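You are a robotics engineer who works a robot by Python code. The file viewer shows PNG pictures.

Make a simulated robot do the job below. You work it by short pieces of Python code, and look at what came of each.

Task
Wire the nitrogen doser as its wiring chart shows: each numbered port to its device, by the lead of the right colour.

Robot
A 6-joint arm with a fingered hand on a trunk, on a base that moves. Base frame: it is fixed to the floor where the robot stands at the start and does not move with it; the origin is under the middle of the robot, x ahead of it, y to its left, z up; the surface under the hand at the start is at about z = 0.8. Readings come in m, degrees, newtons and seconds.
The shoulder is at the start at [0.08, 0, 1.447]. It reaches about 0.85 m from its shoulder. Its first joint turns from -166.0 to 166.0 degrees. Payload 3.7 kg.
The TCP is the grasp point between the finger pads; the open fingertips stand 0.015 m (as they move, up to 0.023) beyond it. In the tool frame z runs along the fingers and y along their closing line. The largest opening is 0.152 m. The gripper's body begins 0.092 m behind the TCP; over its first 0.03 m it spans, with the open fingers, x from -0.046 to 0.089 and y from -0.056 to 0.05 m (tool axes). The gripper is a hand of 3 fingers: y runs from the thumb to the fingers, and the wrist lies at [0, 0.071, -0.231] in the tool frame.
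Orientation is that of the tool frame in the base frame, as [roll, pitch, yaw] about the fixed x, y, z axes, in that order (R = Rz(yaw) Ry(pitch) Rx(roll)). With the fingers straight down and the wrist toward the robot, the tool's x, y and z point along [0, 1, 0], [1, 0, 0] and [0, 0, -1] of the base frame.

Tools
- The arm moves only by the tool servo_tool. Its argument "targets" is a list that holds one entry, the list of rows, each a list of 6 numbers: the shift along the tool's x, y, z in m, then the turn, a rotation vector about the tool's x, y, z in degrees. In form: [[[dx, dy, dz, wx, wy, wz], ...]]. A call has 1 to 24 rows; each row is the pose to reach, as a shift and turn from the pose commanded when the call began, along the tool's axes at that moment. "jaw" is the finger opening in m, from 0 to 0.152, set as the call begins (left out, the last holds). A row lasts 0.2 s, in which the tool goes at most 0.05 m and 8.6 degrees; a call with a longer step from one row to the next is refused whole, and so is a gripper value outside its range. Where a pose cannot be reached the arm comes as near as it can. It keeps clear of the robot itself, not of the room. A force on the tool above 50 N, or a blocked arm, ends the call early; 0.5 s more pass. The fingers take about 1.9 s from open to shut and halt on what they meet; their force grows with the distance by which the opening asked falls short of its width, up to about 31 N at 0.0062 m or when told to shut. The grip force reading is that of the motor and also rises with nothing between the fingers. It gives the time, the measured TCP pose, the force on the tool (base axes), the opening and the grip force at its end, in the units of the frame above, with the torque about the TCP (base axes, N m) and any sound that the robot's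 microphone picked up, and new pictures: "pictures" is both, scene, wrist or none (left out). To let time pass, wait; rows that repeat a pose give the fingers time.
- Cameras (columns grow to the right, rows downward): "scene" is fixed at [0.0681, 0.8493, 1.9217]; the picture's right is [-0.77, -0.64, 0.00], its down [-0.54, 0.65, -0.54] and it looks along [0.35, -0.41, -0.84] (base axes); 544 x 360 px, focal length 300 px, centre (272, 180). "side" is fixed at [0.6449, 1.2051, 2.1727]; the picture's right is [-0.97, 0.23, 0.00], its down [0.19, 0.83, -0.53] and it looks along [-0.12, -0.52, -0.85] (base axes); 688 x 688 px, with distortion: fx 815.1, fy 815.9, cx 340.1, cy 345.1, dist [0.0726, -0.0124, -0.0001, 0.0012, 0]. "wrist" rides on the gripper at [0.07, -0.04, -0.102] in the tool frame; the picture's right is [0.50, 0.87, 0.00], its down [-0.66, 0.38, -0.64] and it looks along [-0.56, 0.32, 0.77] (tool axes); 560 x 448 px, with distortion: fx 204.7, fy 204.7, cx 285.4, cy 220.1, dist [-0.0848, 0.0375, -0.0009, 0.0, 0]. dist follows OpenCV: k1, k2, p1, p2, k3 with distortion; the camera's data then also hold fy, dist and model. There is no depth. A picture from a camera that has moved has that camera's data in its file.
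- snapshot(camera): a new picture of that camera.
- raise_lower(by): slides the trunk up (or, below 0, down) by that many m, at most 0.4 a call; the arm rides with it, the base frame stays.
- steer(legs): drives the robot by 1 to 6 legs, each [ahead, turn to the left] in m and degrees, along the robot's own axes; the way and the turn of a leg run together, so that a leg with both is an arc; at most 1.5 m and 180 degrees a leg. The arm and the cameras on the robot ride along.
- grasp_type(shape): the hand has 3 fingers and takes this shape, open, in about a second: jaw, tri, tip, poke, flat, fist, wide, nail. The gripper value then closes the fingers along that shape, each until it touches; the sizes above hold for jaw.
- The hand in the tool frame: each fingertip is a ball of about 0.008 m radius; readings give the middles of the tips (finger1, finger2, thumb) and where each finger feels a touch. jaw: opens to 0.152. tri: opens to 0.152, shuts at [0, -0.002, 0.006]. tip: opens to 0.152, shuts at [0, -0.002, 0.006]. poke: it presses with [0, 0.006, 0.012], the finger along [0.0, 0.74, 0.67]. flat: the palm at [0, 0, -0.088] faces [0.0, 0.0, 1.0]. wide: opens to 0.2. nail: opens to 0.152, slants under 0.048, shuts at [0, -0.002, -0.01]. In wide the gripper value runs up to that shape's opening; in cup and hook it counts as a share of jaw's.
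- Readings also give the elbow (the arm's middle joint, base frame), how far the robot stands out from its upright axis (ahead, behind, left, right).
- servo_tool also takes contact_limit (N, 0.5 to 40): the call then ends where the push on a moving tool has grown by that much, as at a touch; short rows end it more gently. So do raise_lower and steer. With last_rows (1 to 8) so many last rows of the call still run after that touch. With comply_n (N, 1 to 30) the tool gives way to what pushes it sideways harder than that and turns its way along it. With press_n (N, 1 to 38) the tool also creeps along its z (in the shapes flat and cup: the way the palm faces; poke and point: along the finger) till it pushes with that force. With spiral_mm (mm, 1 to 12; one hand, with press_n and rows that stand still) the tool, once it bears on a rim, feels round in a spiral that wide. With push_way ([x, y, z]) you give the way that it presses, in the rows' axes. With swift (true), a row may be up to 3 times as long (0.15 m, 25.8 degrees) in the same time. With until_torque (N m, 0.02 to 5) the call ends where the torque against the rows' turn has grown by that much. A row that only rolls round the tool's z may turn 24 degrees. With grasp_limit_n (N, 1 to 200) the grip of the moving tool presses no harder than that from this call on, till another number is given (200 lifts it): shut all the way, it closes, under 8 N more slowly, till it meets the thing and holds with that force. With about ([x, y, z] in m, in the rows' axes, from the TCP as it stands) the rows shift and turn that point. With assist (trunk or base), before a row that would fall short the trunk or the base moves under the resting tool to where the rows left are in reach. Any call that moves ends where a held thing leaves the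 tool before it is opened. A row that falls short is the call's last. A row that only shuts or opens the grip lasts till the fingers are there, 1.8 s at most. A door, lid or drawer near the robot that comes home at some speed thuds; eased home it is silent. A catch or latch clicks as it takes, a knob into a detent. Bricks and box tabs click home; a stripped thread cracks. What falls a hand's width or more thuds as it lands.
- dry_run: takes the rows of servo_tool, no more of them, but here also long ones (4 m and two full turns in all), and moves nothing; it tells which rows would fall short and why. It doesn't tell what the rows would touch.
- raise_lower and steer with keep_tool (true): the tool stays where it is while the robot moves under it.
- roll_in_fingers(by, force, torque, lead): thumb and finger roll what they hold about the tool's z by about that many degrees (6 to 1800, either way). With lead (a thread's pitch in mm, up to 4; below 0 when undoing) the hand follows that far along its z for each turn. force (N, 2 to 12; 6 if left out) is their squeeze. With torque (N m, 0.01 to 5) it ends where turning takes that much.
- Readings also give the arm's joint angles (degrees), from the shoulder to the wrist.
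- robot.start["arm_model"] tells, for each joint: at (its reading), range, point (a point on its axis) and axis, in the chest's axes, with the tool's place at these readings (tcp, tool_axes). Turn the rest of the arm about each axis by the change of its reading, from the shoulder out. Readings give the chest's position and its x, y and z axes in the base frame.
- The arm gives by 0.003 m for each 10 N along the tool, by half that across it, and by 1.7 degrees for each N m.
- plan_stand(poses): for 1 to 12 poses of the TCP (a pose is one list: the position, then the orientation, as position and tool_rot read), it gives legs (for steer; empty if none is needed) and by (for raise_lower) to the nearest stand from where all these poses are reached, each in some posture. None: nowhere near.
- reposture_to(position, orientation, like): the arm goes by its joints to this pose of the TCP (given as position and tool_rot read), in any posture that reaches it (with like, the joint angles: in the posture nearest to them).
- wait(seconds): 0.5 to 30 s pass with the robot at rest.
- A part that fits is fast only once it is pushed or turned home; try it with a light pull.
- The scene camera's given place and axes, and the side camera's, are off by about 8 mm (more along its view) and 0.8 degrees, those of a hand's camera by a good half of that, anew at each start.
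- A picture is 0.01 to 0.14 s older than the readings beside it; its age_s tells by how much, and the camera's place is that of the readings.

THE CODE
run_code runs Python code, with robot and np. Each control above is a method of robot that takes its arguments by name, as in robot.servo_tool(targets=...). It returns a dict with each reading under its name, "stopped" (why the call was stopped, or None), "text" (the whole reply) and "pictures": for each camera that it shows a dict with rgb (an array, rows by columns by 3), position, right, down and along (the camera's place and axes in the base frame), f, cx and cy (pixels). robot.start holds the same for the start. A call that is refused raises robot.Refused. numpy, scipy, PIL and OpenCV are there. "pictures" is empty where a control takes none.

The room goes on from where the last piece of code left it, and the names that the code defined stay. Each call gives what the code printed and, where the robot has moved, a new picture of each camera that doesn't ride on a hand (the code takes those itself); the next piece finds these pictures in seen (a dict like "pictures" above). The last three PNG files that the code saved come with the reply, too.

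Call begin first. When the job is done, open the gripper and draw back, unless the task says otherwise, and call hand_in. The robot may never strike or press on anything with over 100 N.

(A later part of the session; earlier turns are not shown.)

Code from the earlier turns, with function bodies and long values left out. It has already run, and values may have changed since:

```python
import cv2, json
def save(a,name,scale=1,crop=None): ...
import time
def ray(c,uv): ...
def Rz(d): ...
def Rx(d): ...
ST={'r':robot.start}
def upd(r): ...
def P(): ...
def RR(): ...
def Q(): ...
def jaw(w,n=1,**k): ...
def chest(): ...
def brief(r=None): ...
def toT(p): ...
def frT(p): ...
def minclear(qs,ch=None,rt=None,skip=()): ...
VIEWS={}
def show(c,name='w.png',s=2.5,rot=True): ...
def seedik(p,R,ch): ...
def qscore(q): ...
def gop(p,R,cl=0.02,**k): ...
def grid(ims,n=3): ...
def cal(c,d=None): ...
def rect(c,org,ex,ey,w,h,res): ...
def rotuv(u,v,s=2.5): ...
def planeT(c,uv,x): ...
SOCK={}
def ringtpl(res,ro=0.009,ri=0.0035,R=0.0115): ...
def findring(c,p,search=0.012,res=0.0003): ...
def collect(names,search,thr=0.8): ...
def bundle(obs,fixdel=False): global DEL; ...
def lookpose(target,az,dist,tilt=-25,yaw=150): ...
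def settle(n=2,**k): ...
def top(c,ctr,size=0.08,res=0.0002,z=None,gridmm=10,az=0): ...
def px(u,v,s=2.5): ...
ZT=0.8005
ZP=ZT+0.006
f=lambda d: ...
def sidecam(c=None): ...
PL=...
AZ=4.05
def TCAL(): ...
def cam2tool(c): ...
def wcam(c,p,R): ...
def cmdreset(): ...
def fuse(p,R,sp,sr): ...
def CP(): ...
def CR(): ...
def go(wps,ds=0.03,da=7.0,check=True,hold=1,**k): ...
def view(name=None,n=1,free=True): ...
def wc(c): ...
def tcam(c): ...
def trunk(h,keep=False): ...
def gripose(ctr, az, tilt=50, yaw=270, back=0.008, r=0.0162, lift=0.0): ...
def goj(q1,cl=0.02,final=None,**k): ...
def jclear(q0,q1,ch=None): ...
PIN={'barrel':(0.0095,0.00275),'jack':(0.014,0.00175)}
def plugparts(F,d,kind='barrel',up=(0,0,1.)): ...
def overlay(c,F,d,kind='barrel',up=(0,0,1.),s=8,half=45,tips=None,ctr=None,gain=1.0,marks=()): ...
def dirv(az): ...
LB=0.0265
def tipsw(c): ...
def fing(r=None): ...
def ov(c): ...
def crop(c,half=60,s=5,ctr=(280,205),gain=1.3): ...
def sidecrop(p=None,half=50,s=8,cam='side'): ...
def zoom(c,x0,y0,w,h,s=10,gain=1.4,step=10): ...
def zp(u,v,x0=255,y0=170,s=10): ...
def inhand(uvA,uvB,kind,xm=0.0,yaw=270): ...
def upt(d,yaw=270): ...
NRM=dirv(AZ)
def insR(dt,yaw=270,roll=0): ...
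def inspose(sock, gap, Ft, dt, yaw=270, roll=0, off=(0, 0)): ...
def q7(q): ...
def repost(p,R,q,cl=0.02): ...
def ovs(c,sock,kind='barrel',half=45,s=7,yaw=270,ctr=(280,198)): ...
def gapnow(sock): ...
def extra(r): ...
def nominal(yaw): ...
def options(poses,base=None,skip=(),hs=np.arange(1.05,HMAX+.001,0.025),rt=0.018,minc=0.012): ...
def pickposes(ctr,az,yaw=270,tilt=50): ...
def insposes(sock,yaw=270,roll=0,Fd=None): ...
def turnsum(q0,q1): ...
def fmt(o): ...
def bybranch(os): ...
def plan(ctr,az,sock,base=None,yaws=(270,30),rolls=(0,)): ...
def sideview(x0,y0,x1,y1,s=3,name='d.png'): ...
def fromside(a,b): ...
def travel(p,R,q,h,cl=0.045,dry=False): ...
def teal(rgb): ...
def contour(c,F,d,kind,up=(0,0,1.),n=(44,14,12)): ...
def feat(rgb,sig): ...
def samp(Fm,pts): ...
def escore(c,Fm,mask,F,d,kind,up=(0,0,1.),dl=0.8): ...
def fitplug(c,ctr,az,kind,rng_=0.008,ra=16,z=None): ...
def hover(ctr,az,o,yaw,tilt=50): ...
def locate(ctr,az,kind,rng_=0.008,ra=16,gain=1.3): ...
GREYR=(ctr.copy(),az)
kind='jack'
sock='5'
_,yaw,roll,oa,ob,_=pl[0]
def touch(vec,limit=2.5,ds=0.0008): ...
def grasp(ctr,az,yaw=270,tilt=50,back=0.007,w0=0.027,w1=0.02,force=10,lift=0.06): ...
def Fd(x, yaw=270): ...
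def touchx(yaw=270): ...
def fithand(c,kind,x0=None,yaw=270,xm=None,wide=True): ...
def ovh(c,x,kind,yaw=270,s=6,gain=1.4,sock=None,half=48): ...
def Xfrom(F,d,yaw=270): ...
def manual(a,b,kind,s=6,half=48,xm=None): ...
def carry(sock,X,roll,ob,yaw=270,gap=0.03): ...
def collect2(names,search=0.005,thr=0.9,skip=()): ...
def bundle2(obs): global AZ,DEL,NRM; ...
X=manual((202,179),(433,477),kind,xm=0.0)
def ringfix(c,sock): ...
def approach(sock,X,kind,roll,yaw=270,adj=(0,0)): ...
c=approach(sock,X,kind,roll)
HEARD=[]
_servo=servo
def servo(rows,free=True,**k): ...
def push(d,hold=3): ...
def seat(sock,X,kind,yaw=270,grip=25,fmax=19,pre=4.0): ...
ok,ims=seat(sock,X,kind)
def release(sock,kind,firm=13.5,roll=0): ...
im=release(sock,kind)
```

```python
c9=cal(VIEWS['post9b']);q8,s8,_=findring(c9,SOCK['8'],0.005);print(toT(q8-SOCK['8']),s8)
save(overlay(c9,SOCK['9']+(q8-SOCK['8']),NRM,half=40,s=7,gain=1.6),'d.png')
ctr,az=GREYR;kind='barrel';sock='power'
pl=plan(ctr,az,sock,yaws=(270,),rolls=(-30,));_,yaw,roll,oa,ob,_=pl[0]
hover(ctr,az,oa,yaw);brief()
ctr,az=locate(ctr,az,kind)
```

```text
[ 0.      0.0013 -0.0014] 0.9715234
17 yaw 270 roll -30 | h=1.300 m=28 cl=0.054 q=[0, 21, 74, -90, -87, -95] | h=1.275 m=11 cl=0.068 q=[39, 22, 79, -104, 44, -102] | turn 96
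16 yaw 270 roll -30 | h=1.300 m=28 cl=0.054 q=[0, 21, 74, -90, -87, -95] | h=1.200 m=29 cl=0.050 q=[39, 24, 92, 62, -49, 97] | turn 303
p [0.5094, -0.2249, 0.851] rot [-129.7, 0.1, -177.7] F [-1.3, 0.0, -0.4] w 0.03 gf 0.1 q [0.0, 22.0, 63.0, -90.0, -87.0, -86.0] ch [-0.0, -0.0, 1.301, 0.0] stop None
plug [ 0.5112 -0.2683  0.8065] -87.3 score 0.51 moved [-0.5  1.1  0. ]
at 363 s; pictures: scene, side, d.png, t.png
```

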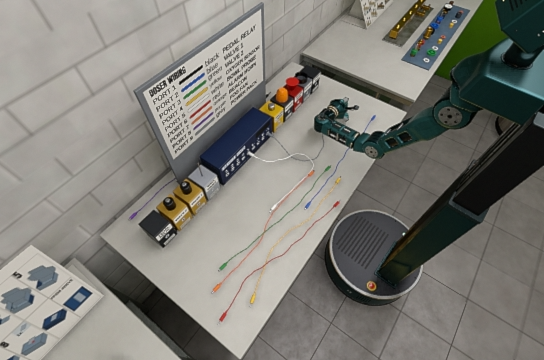

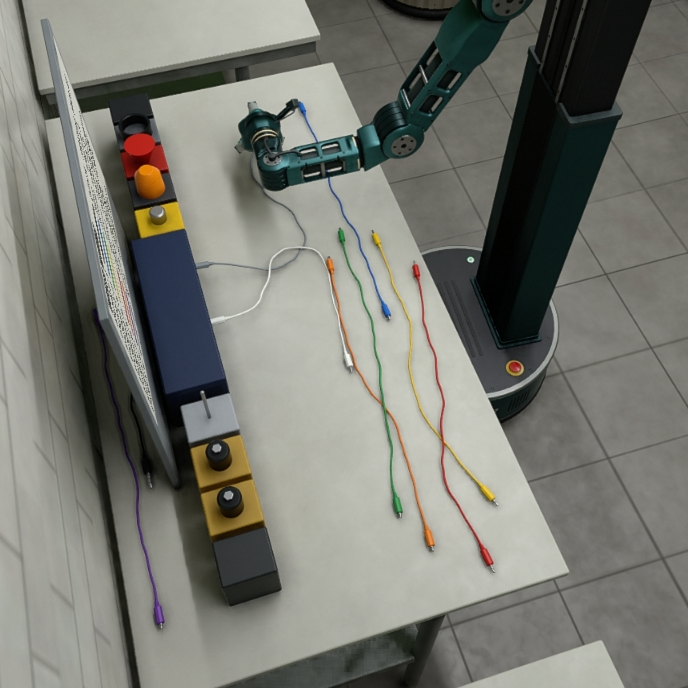

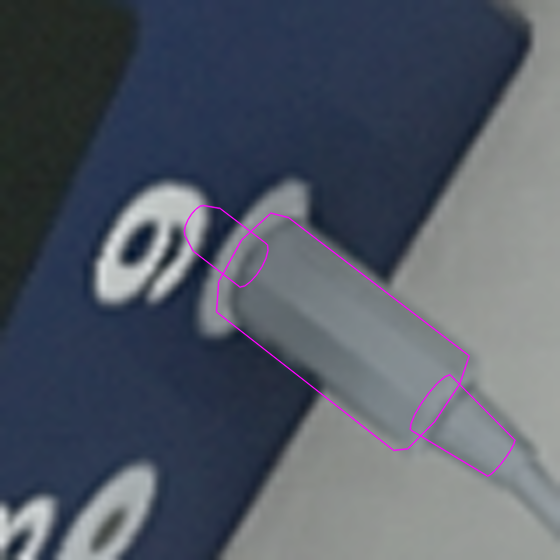

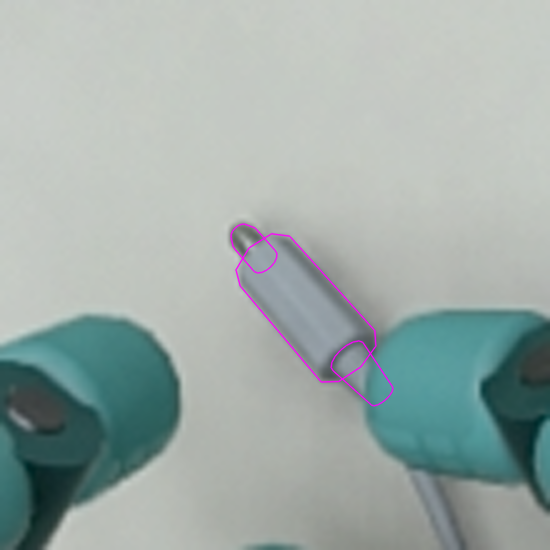

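```python
c0,c=grasp(ctr,az)
X=fithand(c,kind);im0=ovh(c,X,kind,gain=1.3)
tx=touchx()
if tx is not None and 38<X[3]<58:
    c=carry(sock,X,roll,ob);brief();ringfix(c,sock)
    save(np.hstack([im0,ovh(c,X,kind,sock=sock,gain=1.8)]),'t.png')
else: save(im0,'t.png')
```

```text
w 0.0139 gf 0.1 r [16.2 16.  14.9] z [6.8 5.2 5.9] F [-0.06, 0.07, 0.69] {}
w 0.0131 gf 10.1 r [12.4 12.7  5.1] z [4.9 5.2 1.2] F [0.02, -0.16, -0.14] {'touch': [[0.0059, 0.0081, 0.0053], [-0.0064, 0.0078, 0.0063], None]}
touches True 0.8214 True 0.8206 nominal 0.8186
w 0.0131 gf 10.4 r [12.4 12.7  5.1] z [4.9 5.2 1.2] F [-0.13, 0.09, -0.26] {'touch': [[0.006, 0.0088, 0.0059], [-0.0054, 0.0084, 0.0066], None]}
inhand lat,along,down,tilt,yaw [ 0.3  3.9 13.3 46.5  2.6] score 0.54 xm 0.3
w 0.013 gf 10.2 r [12.4 12.7  5.1] z [4.9 5.2 1.2] F [-0.2, -0.4, -0.3] {'touch': [[0.0052, 0.0086, 0.0061], [-0.0048, 0.008, 0.006], None]}
w 0.013 gf 10.0 r [12.4 12.8  5.1] z [4.9 4.1 1.2] F [0.24, -0.02, -0.48] {'touch': [[0.0045, 0.0078, 0.0059], [-0.005, 0.007, 0.0058], None]}
p [0.6788, -0.2979, 0.8589] rot [-135.2, -30.1, -82.8] F [-0.5, 0.3, 0.1] w 0.013 gf 10.0 q [35.0, 31.0, 58.0, -95.0, 40.0, -118.0] ch [-0.0, 0.0, 1.277, 0.0] stop None
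ring off [1.  0.1] 0.98
at 390 s; pictures: scene, side, t.png
```

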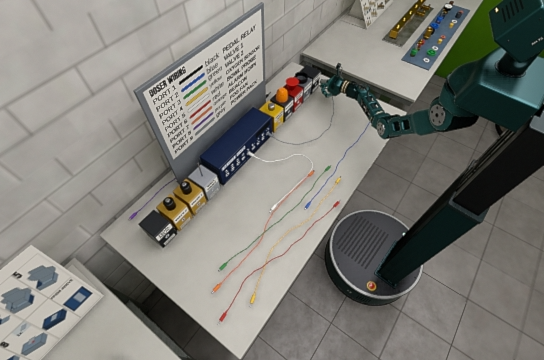

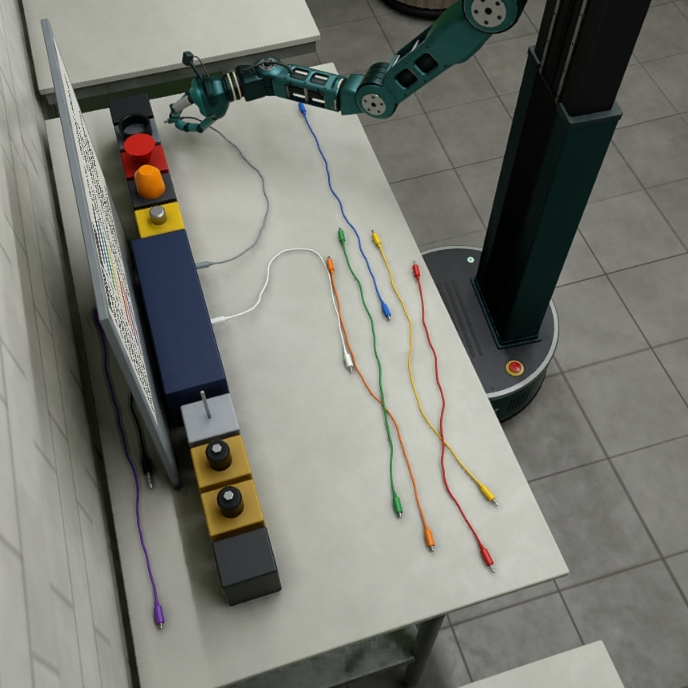

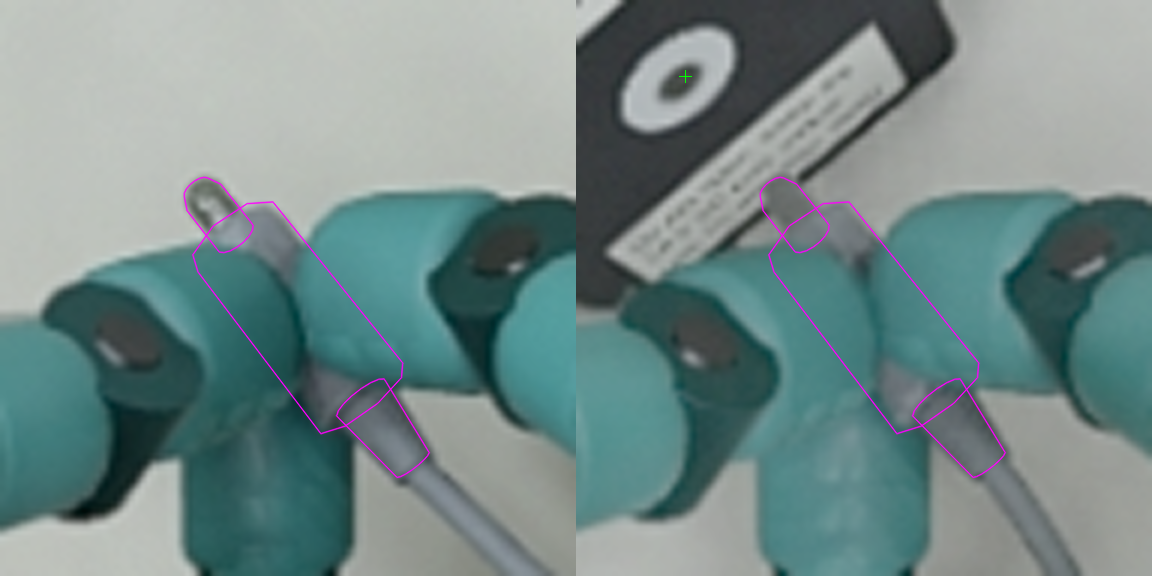

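```python
c=approach(sock,X,kind,roll)
save(ovh(c,X,kind,sock=sock,gain=1.7,s=6),'t.png')
```

```text
ring off [ 1.1 -0.6] 0.98
stopped True pin depth mm 1.2
w 0.0129 gf 10.2 r [11.3 10.8  5.1] z [4.2 2.9 1.2] F [-1.0, 0.1, 0.19] {'touch': [[0.0047, 0.0068, 0.0062], [-0.0047, 0.0067, 0.0057], None]}
at 396 s; pictures: scene, side, t.png
```

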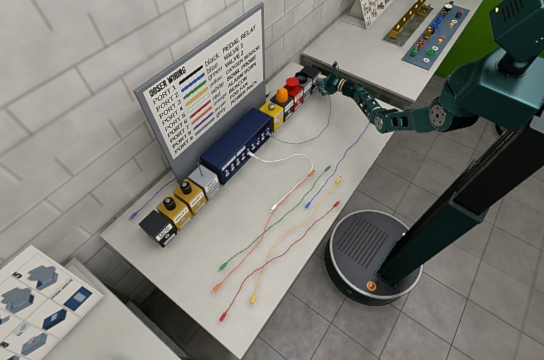

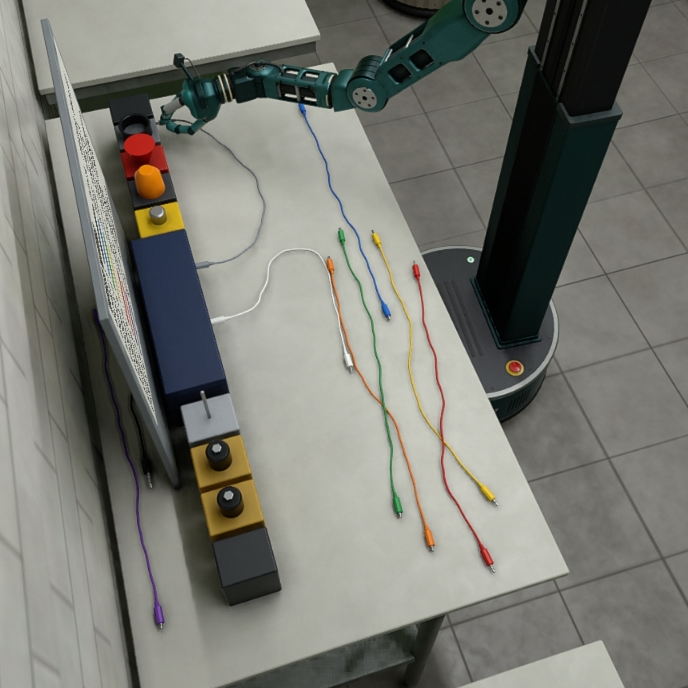

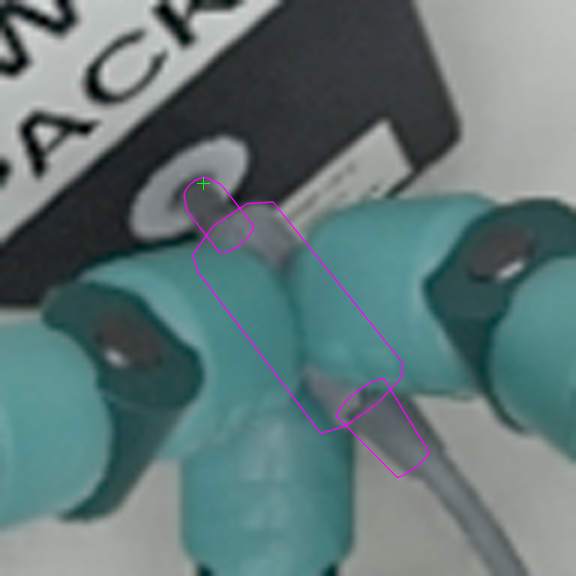

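```python
ok,ims=seat(sock,X,kind);print(ok)
if ok: ims.append(cv2.resize(release(sock,kind,roll=roll),(384,384)))
save(np.hstack(ims),'t.png')
```

```text
w 0.0123 gf 24.8 r [11.3 10.8  1.6] z [ 4.2  2.9 -1.9] F [-4.3, -0.72, -0.27] {'touch': [[0.0048, 0.0074, 0.0102], [-0.005, 0.007, 0.0077], None]}
30.1:2.3(-0.0,0.4) 28.8:3.8(-0.2,0.5) 28.4:4.4(-0.0,0.3) | 27.0:5.6(-0.1,0.1) 27.0:7.4(0.2,0.4) 26.5:9.5(0.5,-0.3) 26.1:11.7(0.4,0.6) 25.7:14.4(1.0,0.4) 25.3:16.2(1.0,1.9) 23.7:18.7(1.5,1.9) 20.6:19.3(2.0,2.5)
w 0.0128 gf 25.5 r [11.3 10.8  1.4] z [ 4.2  2.9 -3.1] F [-19.42, 0.68, 2.5] {'touch': [[0.0055, 0.0065, 0.0087], [-0.0047, 0.0075, 0.0082], [-0.0014, 0.0031, 0.0061]]}
False
at 411 s; pictures: scene, side, t.png
```

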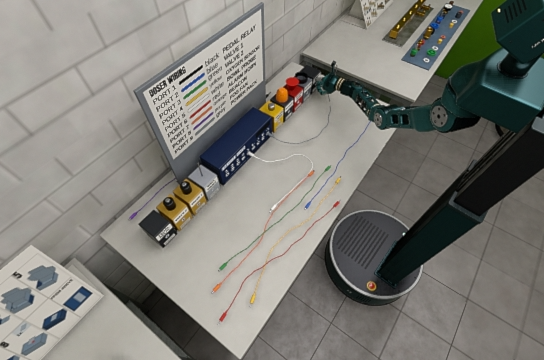

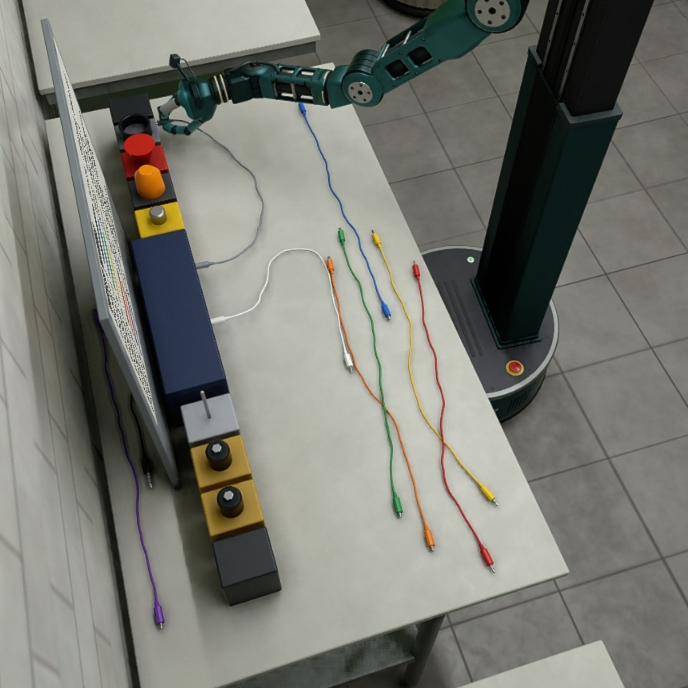

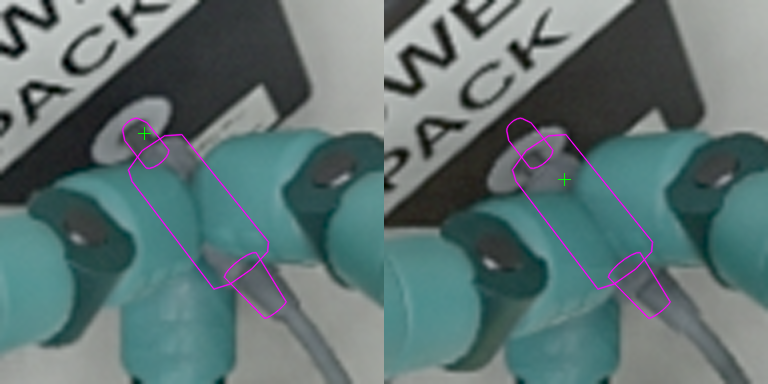

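```python
def shift(v,hold=3):
    v=CR().T@frT(v);r=servo([np.r_[v*k/2,0,0,0] for k in (1,2)]+[np.r_[v,0,0,0]]*hold,free=False)
    return toT(r.get('mean force',r['contact_force']))
xs=toT(SOCK[sock])[0]
F=shift([0,0.0008,0.001]);print(F,(xs-toT(P())[0])*1e3,HEARD)
c=view(None,2,False);fing()
save(zoom(c,240,154,96,96,8,1.9),'t.png')
```

```text
[-17.2782   1.2033   0.45  ] 20.37642239252191 []
w 0.0128 gf 25.0 r [11.3 10.8  1.4] z [ 4.2  2.9 -3.1] F [-17.55, 0.15, 0.81] {'touch': [[0.0047, 0.007, 0.009], [-0.0054, 0.0067, 0.0079], [-0.0009, 0.0037, 0.0055]]}
at 412 s; pictures: scene, side, t.png
```

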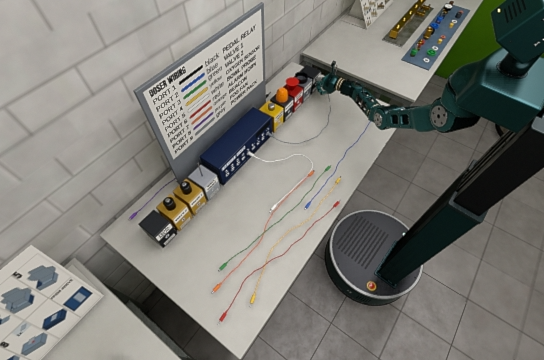

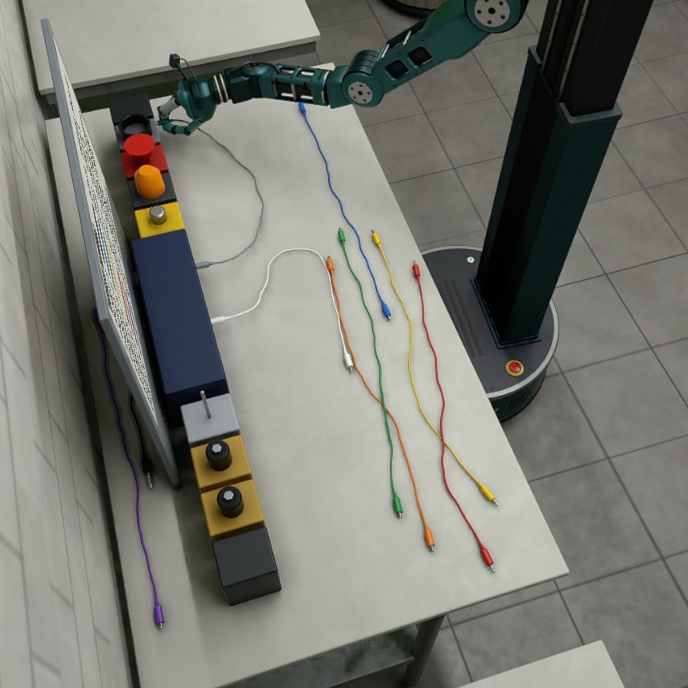

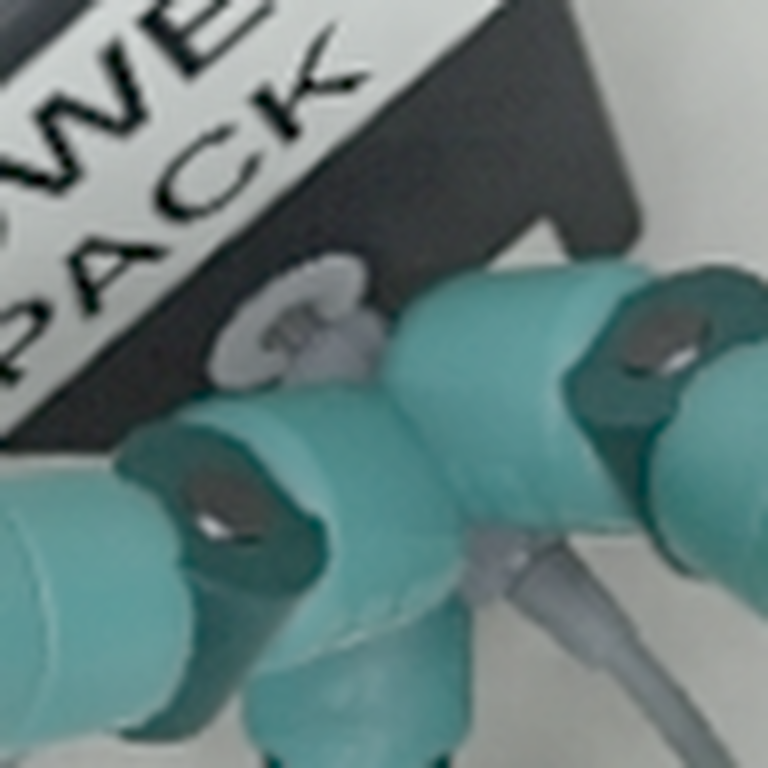

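```python
def axischeck(c,sock,hole,taper,s=8,x0=240,y0=154):
    p_,R_=cam2tool(c);cc=wcam(c,p_,R_);H=planeT(cc,zp(*hole,x0,y0,s),toT(SOCK[sock])[0]);print('hole off',toT(H-SOCK[sock]))
    v=ray(cc,zp(*taper,x0,y0,s))
    for g in (0.003,0.005,0.007):
        L=g+LB+0.01;o=cc['position']-H;b=o@v;t=-b-np.sqrt(b*b-(o@o-L*L));T=toT(o+v*t);print('gap',g,'tail offset',(T*1e3).round(1),'in tool',(R_.T@(cc['position']+v*t-p_)*1e3).round(1))
    return overlay(cc,H-NRM*0.005,NRM,up=R_@upt(Fd(X)[1]),half=48,s=6,ctr=np.array([288,202]),gain=1.8)
save(axischeck(c,sock,(288,323),(612,648)),'t.png');print(toT(CR()@Fd(X)[1]),toT(RR()@Fd(X)[1]),ST['r']['moment'])
```

```text
hole off [-0.      0.0018  0.0008]
code55:5: RuntimeWarning: invalid value encountered in sqrt
  L=g+LB+0.01;o=cc['position']-H;b=o@v;t=-b-np.sqrt(b*b-(o@o-L*L));T=toT(o+v*t);print('gap',g,'tail offset',(T*1e3).round(1),'in tool',(R_.T@(cc['position']+v*t-p_)*1e3).round(1))
gap 0.003 tail offset [nan nan nan] in tool [nan nan nan]
gap 0.005 tail offset [nan nan nan] in tool [nan nan nan]
gap 0.007 tail offset [-43.   -4.7   4.7] in tool [ 5.4 21.  -9.3]
[1. 0. 0.] [ 1.     -0.0082 -0.0029] [0.01, 0.2, -0.09]
at 412 s; pictures: t.png
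```

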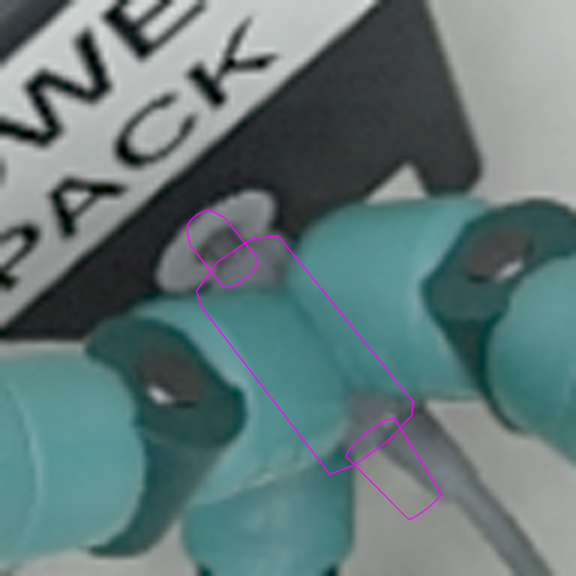

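```python
F=push(-0.004);print(F)
F=shift([0,0.0025,0]);print(F,(xs-toT(P())[0])*1e3)
c=view(None,2,False);fing()
def axov(c,sock,gap,kind='barrel',s=6):
    p_,R_=cam2tool(c);cc=wcam(c,p_,R_);q,s_,_=findring(cc,SOCK[sock],0.005);H=q if q is not None and s_>0.55 else SOCK[sock];print('ring',toT(H-SOCK[sock]),s_)
    return overlay(cc,H-NRM*gap,NRM,kind,up=R_@upt(Fd(X)[1]),half=48,s=s,ctr=np.array([288,202]),gain=1.8,marks=[H])
save(axov(c,sock,0.005),'t.png')
```

```text
[-9.2499 -0.0969  0.05  ]
[-6.3676 -2.9978 -0.7   ] 22.42880207343745
w 0.0127 gf 24.4 r [11.3 10.8  0.1] z [ 4.2  2.9 -1.6] F [-5.32, -3.57, -1.42] {'touch': [[0.0056, 0.0085, 0.0102], [-0.0052, 0.0066, 0.0089], None]}
ring [-0.      0.0006 -0.0018] 0.84543973
at 416 s; pictures: scene, side, t.png
```

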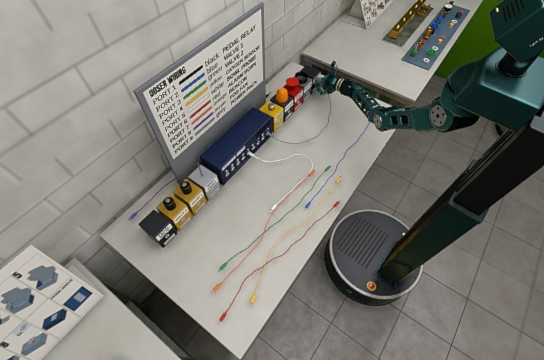

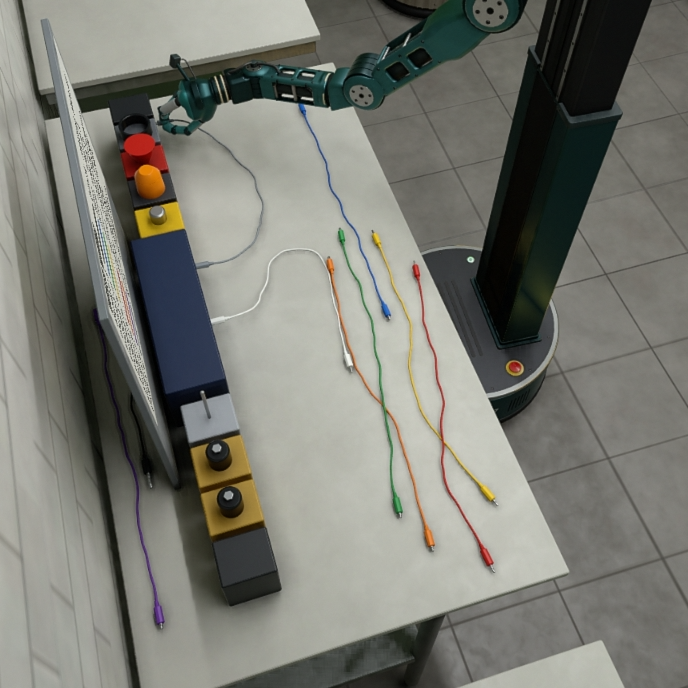

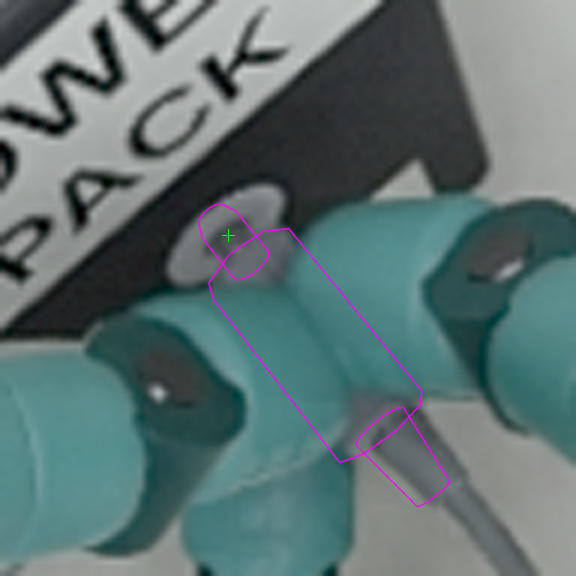

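```python
F=push(-0.0015);print(F)
jaw(0.0,5,free=False,grasp_limit_n=3);c=view(None,3,False);fing();im0=axov(c,sock,0.005)
F=push(-0.001);print(F)
jaw(0.0,5,free=False,grasp_limit_n=25);c=view(None,3,False);fing();im1=axov(c,sock,0.005)
save(np.hstack([im0,im1]),'t.png')
```

```text
[-5.9428 -3.3687 -0.91  ]
w 0.0144 gf 3.1 r [12.6 12.4 10.9] z [4.4 3.6 5. ] F [-1.45, 0.77, 1.3] {'touch': [[0.0047, 0.0082, 0.0065], [-0.0048, 0.0081, 0.0068], None]}
ring [0.     0.0007 0.0002] 0.59114414
[0.0748 0.0649 1.51  ]
w 0.0114 gf 24.8 r [11.8 11.4  1.9] z [ 4.3  4.1 -1.1] F [-0.27, -0.1, 1.15] {'touch': [[0.0068, 0.0076, 0.0096], [-0.0049, 0.0065, 0.009], None]}
ring [-0.      0.0007  0.0004] 0.8430909
at 424 s; pictures: scene, side, t.png
```

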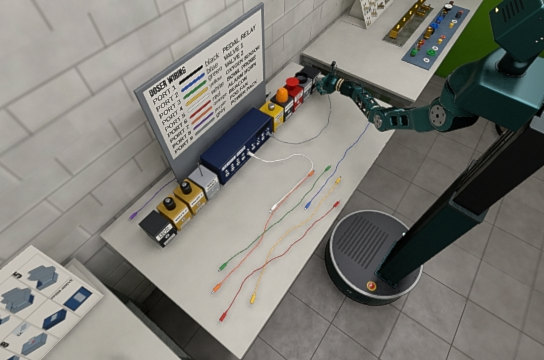

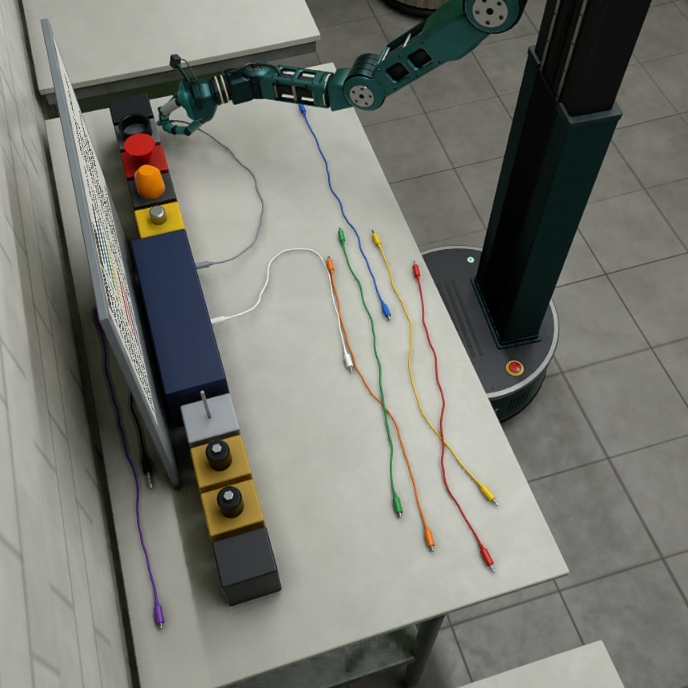

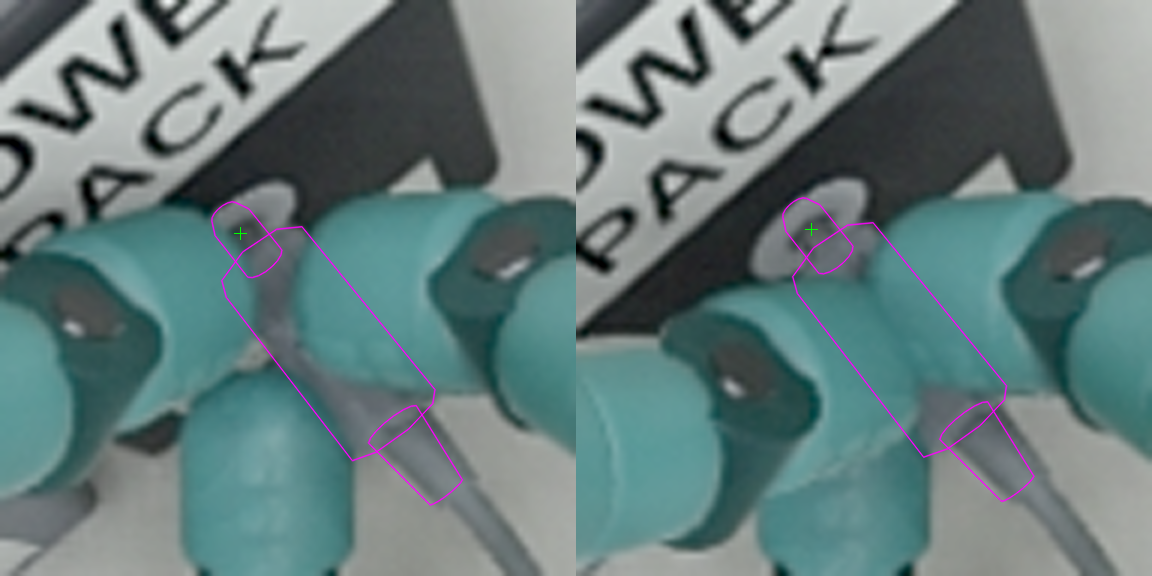

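```python
def drive(sock,fmax=20,n=22,step=0.0015,give=0.0002,near=0.0125):
    xs=toT(SOCK[sock])[0];log=[];F=np.zeros(3)
    def rec(F): log.append(f"{(xs-toT(P())[0])*1e3:.1f}:{-F[0]:.1f}({F[1]:.1f},{F[2]:.1f})")
    def stepv(d,F):
        lat=np.array([0,F[1],F[2]]);lat=np.sign(lat)*np.maximum(np.abs(lat)-0.7,0)*give
        v=CR().T@frT(np.array([d,0,0])+lat);r=servo([np.r_[v*k/3,0,0,0] for k in (1,2,3)]+[np.r_[v,0,0,0]]*2,free=False)
        return toT(r.get('mean force',r['contact_force']))
    for i in range(n):
        if any('snap' in h for h in HEARD): break
        F=stepv(step,F);rec(F)
        if -F[0]>fmax or xs-toT(P())[0]<near or np.hypot(F[1],F[2])>7: break
    ok=any('snap' in h for h in HEARD)
    if ok:
        log.append('snap')
        for i in range(2): F=stepv(0.001,F);rec(F)
    print(' '.join(log));fing();return ok
HEARD.clear();ok=drive(sock);print(ok)
c=view(None,1,False);ims=[axov(c,sock,0.0,s=5)]
if ok: ims.append(release(sock,kind,roll=roll))
save(np.hstack(ims),'t.png')
```

```text
>> ['heard: snap']
22.3:3.4(0.1,0.6) 22.2:5.0(-0.2,1.0) 21.9:8.8(0.9,0.2) 21.8:11.5(0.3,1.5) 21.6:13.1(0.9,1.0) 20.8:16.6(2.3,2.5) 17.4:11.8(0.9,1.2) snap 17.2:15.0(1.2,0.9) 17.2:15.6(1.1,1.8)
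w 0.0113 gf 25.0 r [11.8 11.4  1.9] z [ 4.3  4.1 -2.4] F [-15.65, -0.01, 1.81] {'touch': [[0.005, 0.0084, 0.0098], [-0.0052, 0.0072, 0.0099], [0.0, 0.0038, 0.0068]]}
True
ring [-0.     -0.0002 -0.0022] 0.6331852
unloaded [ 2.1 -0.6  0.1] back 7 [0.  0.1 1.1]
w 0.0173 gf 0.0 r [17.  17.1 16.9] z [6.5 6.1 5.9] F [0.37, 0.15, 0.43] {}
at 453 s; pictures: scene, side, t.png
```

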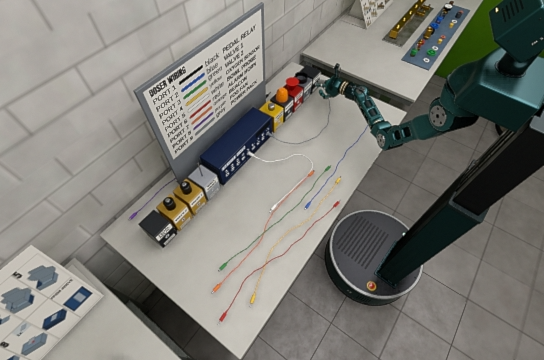

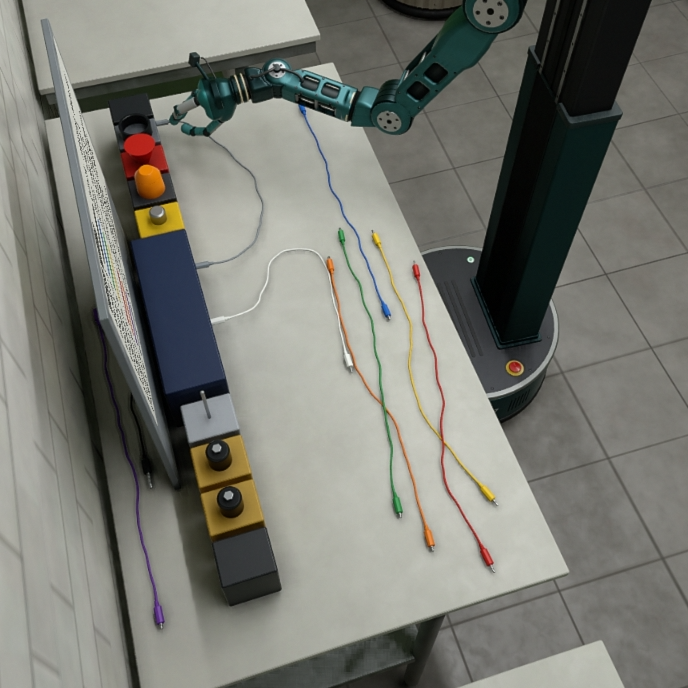

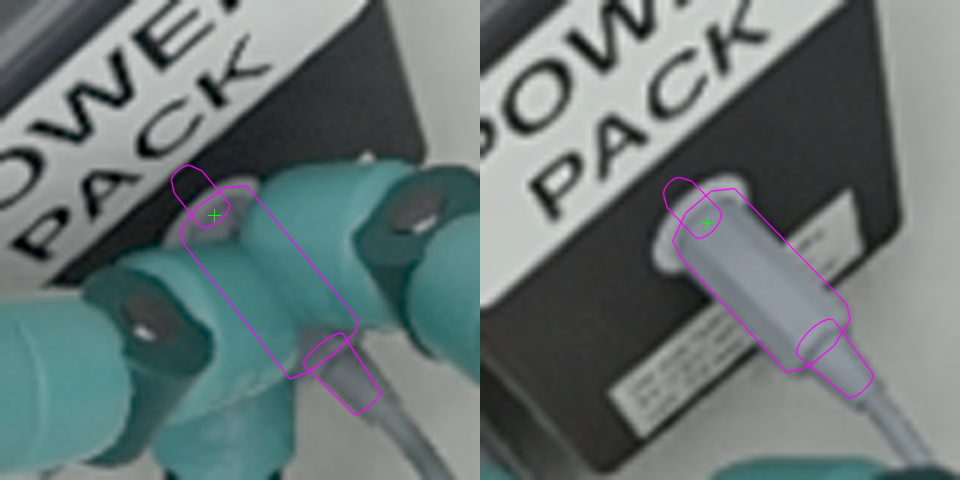

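```python
import io,contextlib
def baseT(x,y,hd=AZ): p=frT([x,y,0]);return (p[0],p[1],hd)
def quick(ctr,az,sock,base,yaws=(270,),rolls=(0,)):
    with contextlib.redirect_stdout(io.StringIO()): out=plan(ctr,az,sock,base,yaws,rolls)
    out=[o for o in out if o[5]<200]
    return f"{min(out[0][3]['m'],out[0][4]['m']):3.0f}" if out else '  -'
t0=time.time()
ys=[0.1,0.25,0.4,0.55,0.7]
print('y',ys)
for nm,sk in [('whiteL','probe'),('greenL','v2'),('greenR','3'),('orangeL','7'),('blueL','v1'),('blueR','2'),('redL','6'),('yellowL','4')]:
    print(nm,sk,' | '.join(' '.join(quick(*PL[nm],sk,baseT(x,y)) for y in ys) for x in (-0.03,0.05)))
print(time.time()-t0)
```

```text
y [0.1, 0.25, 0.4, 0.55, 0.7]
whiteL probe   4   8   -   -   - |   0   3   -   -   -
greenL v2   -   2  19   8   - |   -   1  13   9   -
greenR 3   -   6  14  15   - |   -   4  17  10   6
orangeL 7   7  14  25  18   - |  11  18  32  17   -
blueL v1   -   -   -   -   - |   -   -   -   -   -
blueR 2  25  12   -   -   - |  31  15  11   -   -
redL 6  10   8  23  22   - |  16  14  29  21   -
yellowL 4  16   -  14   -   - |  23  -6  16   -   -
80.59490036964417
at 453 s; pictures: none, as the robot has not moved
```

```python
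def lookat(tg,dist=0.25,azs=range(0,360,30),tilts=(0,-15,-30),cl=0.04):
    best=[]
    for h in (chest()[2],1.3,1.4,1.47):
      ch=list(chest());ch[2]=h
      for a in azs:
        for t in tilts:
            p,R=lookpose(tg,a,dist,t)
            for s in seedik(p,R,ch):
                if minclear(s,ch,0.084)[0]>cl: best.append((min(qscore(s),20)-0.05*np.abs(s-Q()).max()-t*0.3,p,R,s,h))
    best.sort(key=lambda x:-x[0]);_,p,R,s,h=best[0]
    travel(p,R,s,h,cl=0.03);jaw(0.152,5);return view('look',2)
def topmap(c,ctr,w=0.3,h=0.2,res=0.0003,gain=1.0):
    im=rect(wc(c),np.array([ctr[0],ctr[1],ZT+0.004]),np.array([0,-1.,0]),np.array([-1.,0,0]),int(w/res),int(h/res),res)
    im=np.clip(255*(im/255.)**(1/gain),0,255).astype(np.uint8);H,W=im.shape[:2]
    for x in np.arange(-1,2,0.05):
        v=int((ctr[0]-x)/res+(H-1)/2)
        if 0<=v<H: cv2.putText(im,f'{x:.2f}',(2,v+4),0,0.4,(255,0,255),1)
        for y in np.arange(-1,2,0.05):
            u=int((ctr[1]-y)/res+(W-1)/2)
            if 0<=u<W and 0<=v<H: cv2.circle(im,(u,v),2,(255,0,255),-1)
    for y in np.arange(-1,2,0.05):
        u=int((ctr[1]-y)/res+(W-1)/2)
        if 0<=u<W: cv2.putText(im,f'{y:.2f}',(u-14,12),0,0.4,(255,0,255),1)
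    return im
c=lookat((0.42,0.27,0.8),0.3);brief()
save(topmap(c,(0.42,0.27),0.45,0.3,0.0004),'t.png')
```

```text
p [0.4381, 0.2389, 0.9646] rot [-163.9, -25.5, -93.5] F [0.6, -1.3, -1.0] w 0.1519 gf 0.1 q [-55.0, 19.0, 77.0, -58.0, -80.0, -132.0] ch [0.0, 0.001, 1.468, 0.0] stop None
at 462 s; pictures: scene, side, t.png
```

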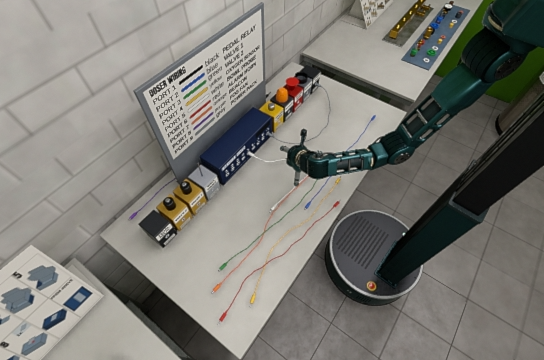

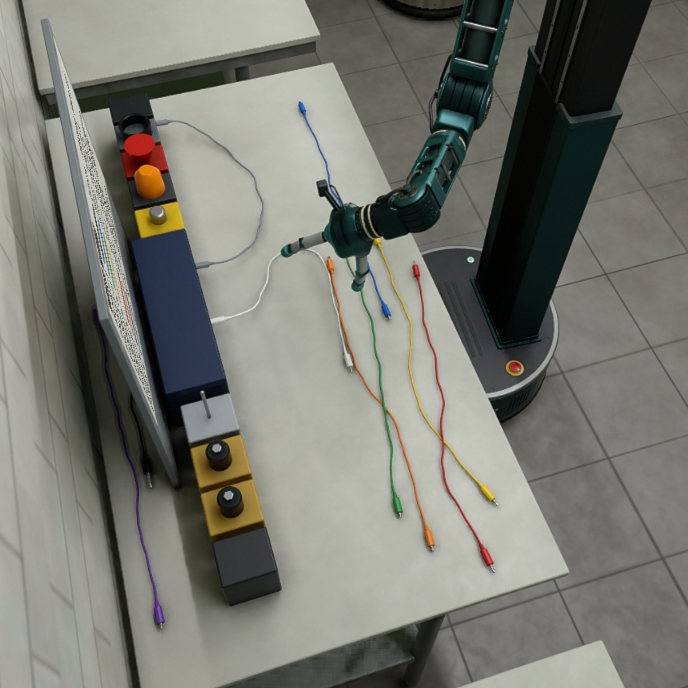

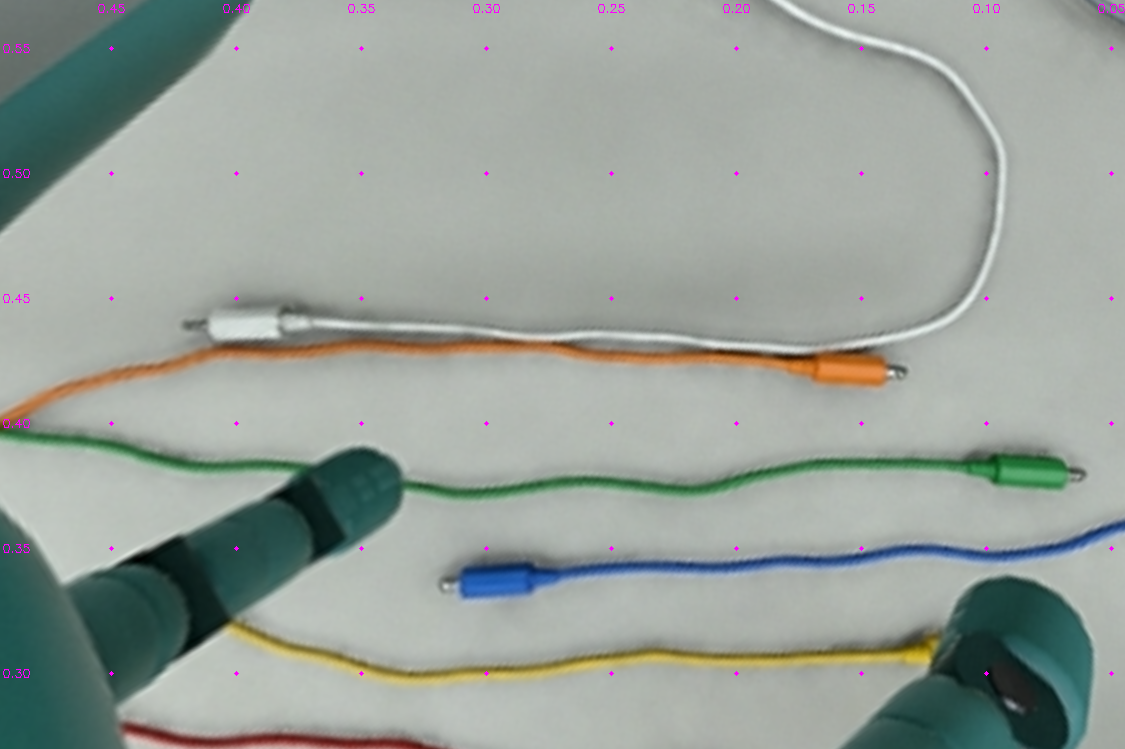

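```python
PL['whiteL']=(np.array([0.4395,0.397,ZP]),91.);PL['orangeR']=(np.array([0.4213,0.154,ZP]),-93.);PL['greenR']=(np.array([0.381,0.083,ZP]),-92.5);PL['blueL']=(np.array([0.337,0.296,ZP]),94.)
for x,y in [(-0.03,0.2),(-0.03,0.28),(0.03,0.22)]:
    print(x,y);plan(*PL['whiteL'],'probe',baseT(x,y),(270,),(0,-30,-45,30));
```

```text
-0.03 0.2
20 yaw 270 roll 30 | h=1.200 m=14 cl=0.041 q=[14, 23, 94, 95, -100, 117] | h=1.300 m=18 cl=0.049 q=[-31, 16, 83, 108, 31, 100] | turn 97
20 yaw 270 roll 0 | h=1.200 m=14 cl=0.041 q=[14, 23, 94, 95, -100, 117] | h=1.275 m=15 cl=0.062 q=[-37, 22, 82, 111, 40, 65] | turn 103
11 yaw 270 roll -30 | h=1.200 m=14 cl=0.041 q=[14, 23, 94, 95, -100, 117] | h=1.225 m=8 cl=0.068 q=[-43, 30, 77, 109, 47, 35] | turn 114
7 yaw 270 roll -45 | h=1.200 m=14 cl=0.041 q=[14, 23, 94, 95, -100, 117] | h=1.175 m=5 cl=0.057 q=[-45, 34, 76, 110, 50, 17] | turn 125
-0.03 0.28
9 yaw 270 roll 0 | h=1.200 m=5 cl=0.045 q=[24, 27, 86, 99, -109, 115] | h=1.325 m=17 cl=0.062 q=[-28, 14, 84, 108, 29, 70] | turn 99
8 yaw 270 roll -30 | h=1.200 m=5 cl=0.045 q=[24, 27, 86, 99, -109, 115] | h=1.275 m=17 cl=0.068 q=[-35, 20, 83, 109, 38, 37] | turn 113
7 yaw 270 roll -45 | h=1.200 m=5 cl=0.045 q=[24, 27, 86, 99, -109, 115] | h=1.250 m=14 cl=0.065 q=[-37, 22, 80, 107, 41, 24] | turn 120
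7 yaw 270 roll 30 | h=1.200 m=5 cl=0.045 q=[24, 27, 86, 99, -109, 115] | h=1.200 m=15 cl=0.044 q=[-20, 14, 108, 149, 38, 56] | turn 124
0.03 0.22
15 yaw 270 roll 30 | h=1.225 m=9 cl=0.042 q=[20, 13, 103, 97, -105, 117] | h=1.350 m=20 cl=0.049 q=[-33, 6, 86, 96, 32, 114] | turn 94
15 yaw 270 roll 0 | h=1.225 m=9 cl=0.042 q=[20, 13, 103, 97, -105, 117] | h=1.350 m=14 cl=0.062 q=[-41, 11, 82, 97, 41, 82] | turn 96
11 yaw 270 roll -30 | h=1.225 m=9 cl=0.042 q=[20, 13, 103, 97, -105, 117] | h=1.325 m=7 cl=0.068 q=[-47, 18, 74, 94, 48, 55] | turn 105
7 yaw 270 roll -45 | h=1.225 m=9 cl=0.042 q=[20, 13, 103, 97, -105, 117] | h=1.275 m=4 cl=0.065 q=[-49, 22, 76, 98, 51, 34] | turn 115
at 462 s; pictures: none, as the robot has not moved
```

```python
def wrap(a): return (a+180)%360-180
def steer(legs,**k):
    r=upd(robot.steer(legs=[[float(a),float(b)] for a,b in legs],**k));cmdreset()
    ex=extra(r)
    if ex or r['stopped']: print('steer',ex,r['stopped'])
    return r
def moveto(x,y,hd=None,prefer=-90,**k):
    hd=AZ if hd is None else hd;t=frT([x,y,0]);c=chest();d=t[:2]-np.array(c[:2]);a=np.degrees(np.arctan2(d[1],d[0]));L=np.linalg.norm(d)
    o=min([(a,L),(wrap(a+180),-L)],key=lambda o:abs(wrap(o[0]-c[3]))+abs(wrap(hd-o[0]))+0.2*abs(wrap(o[0]-prefer)))
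    for leg in ([0,wrap(o[0]-c[3])],None,'t'):
        c=chest()
        if leg is None: d=t[:2]-np.array(c[:2]);leg=[d@dirv(c[3])[:2],0]
        elif leg=='t': leg=[0,wrap(hd-c[3])]
        if abs(leg[0])<0.003 and abs(leg[1])<0.5: continue
        r=steer([leg],**k)
        if r['stopped']: raise RuntimeError('steer stopped')
    c=chest();print('base T',toT([c[0],c[1],0])[:2].round(3),round(c[3],1),ST['r']['robot x, y, heading'])
jaw(0.03,5)
moveto(-0.02,0.19)
ctr,az=PL['whiteL'];kind='jack';sock='probe'
pl=plan(ctr,az,sock,yaws=(270,),rolls=(0,));_,yaw,roll,oa,ob,_=pl[0]
hover(ctr,az,oa,yaw);brief()
ctr,az=locate(ctr,az,kind,gain=1.0)
```

```text
base T [-0.022  0.185] 4.8 [-0.0332, 0.1869, 4.9]
18 yaw 270 roll 0 | h=1.225 m=16 cl=0.054 q=[13, 20, 93, 94, -99, 113] | h=1.275 m=13 cl=0.062 q=[-39, 23, 81, 109, 42, 67] | turn 100
3 yaw 270 roll 0 | h=1.225 m=16 cl=0.054 q=[13, 20, 93, 94, -99, 113] | h=1.200 m=28 cl=0.056 q=[-39, 26, 93, -58, -49, -132] | turn 336
p [0.4389, 0.352, 0.8484] rot [-130.1, 0.4, 1.3] F [0.2, -0.1, 0.2] w 0.0307 gf 0.1 q [13.0, 19.0, 85.0, 92.0, -100.0, 104.0] ch [-0.034, 0.184, 1.227, 4.732] stop None
plug [0.4409 0.3956 0.8065] 92.8 score 0.74 moved [ 1.4 -1.4  0. ]
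at 485 s; pictures: scene, side, t.png
```

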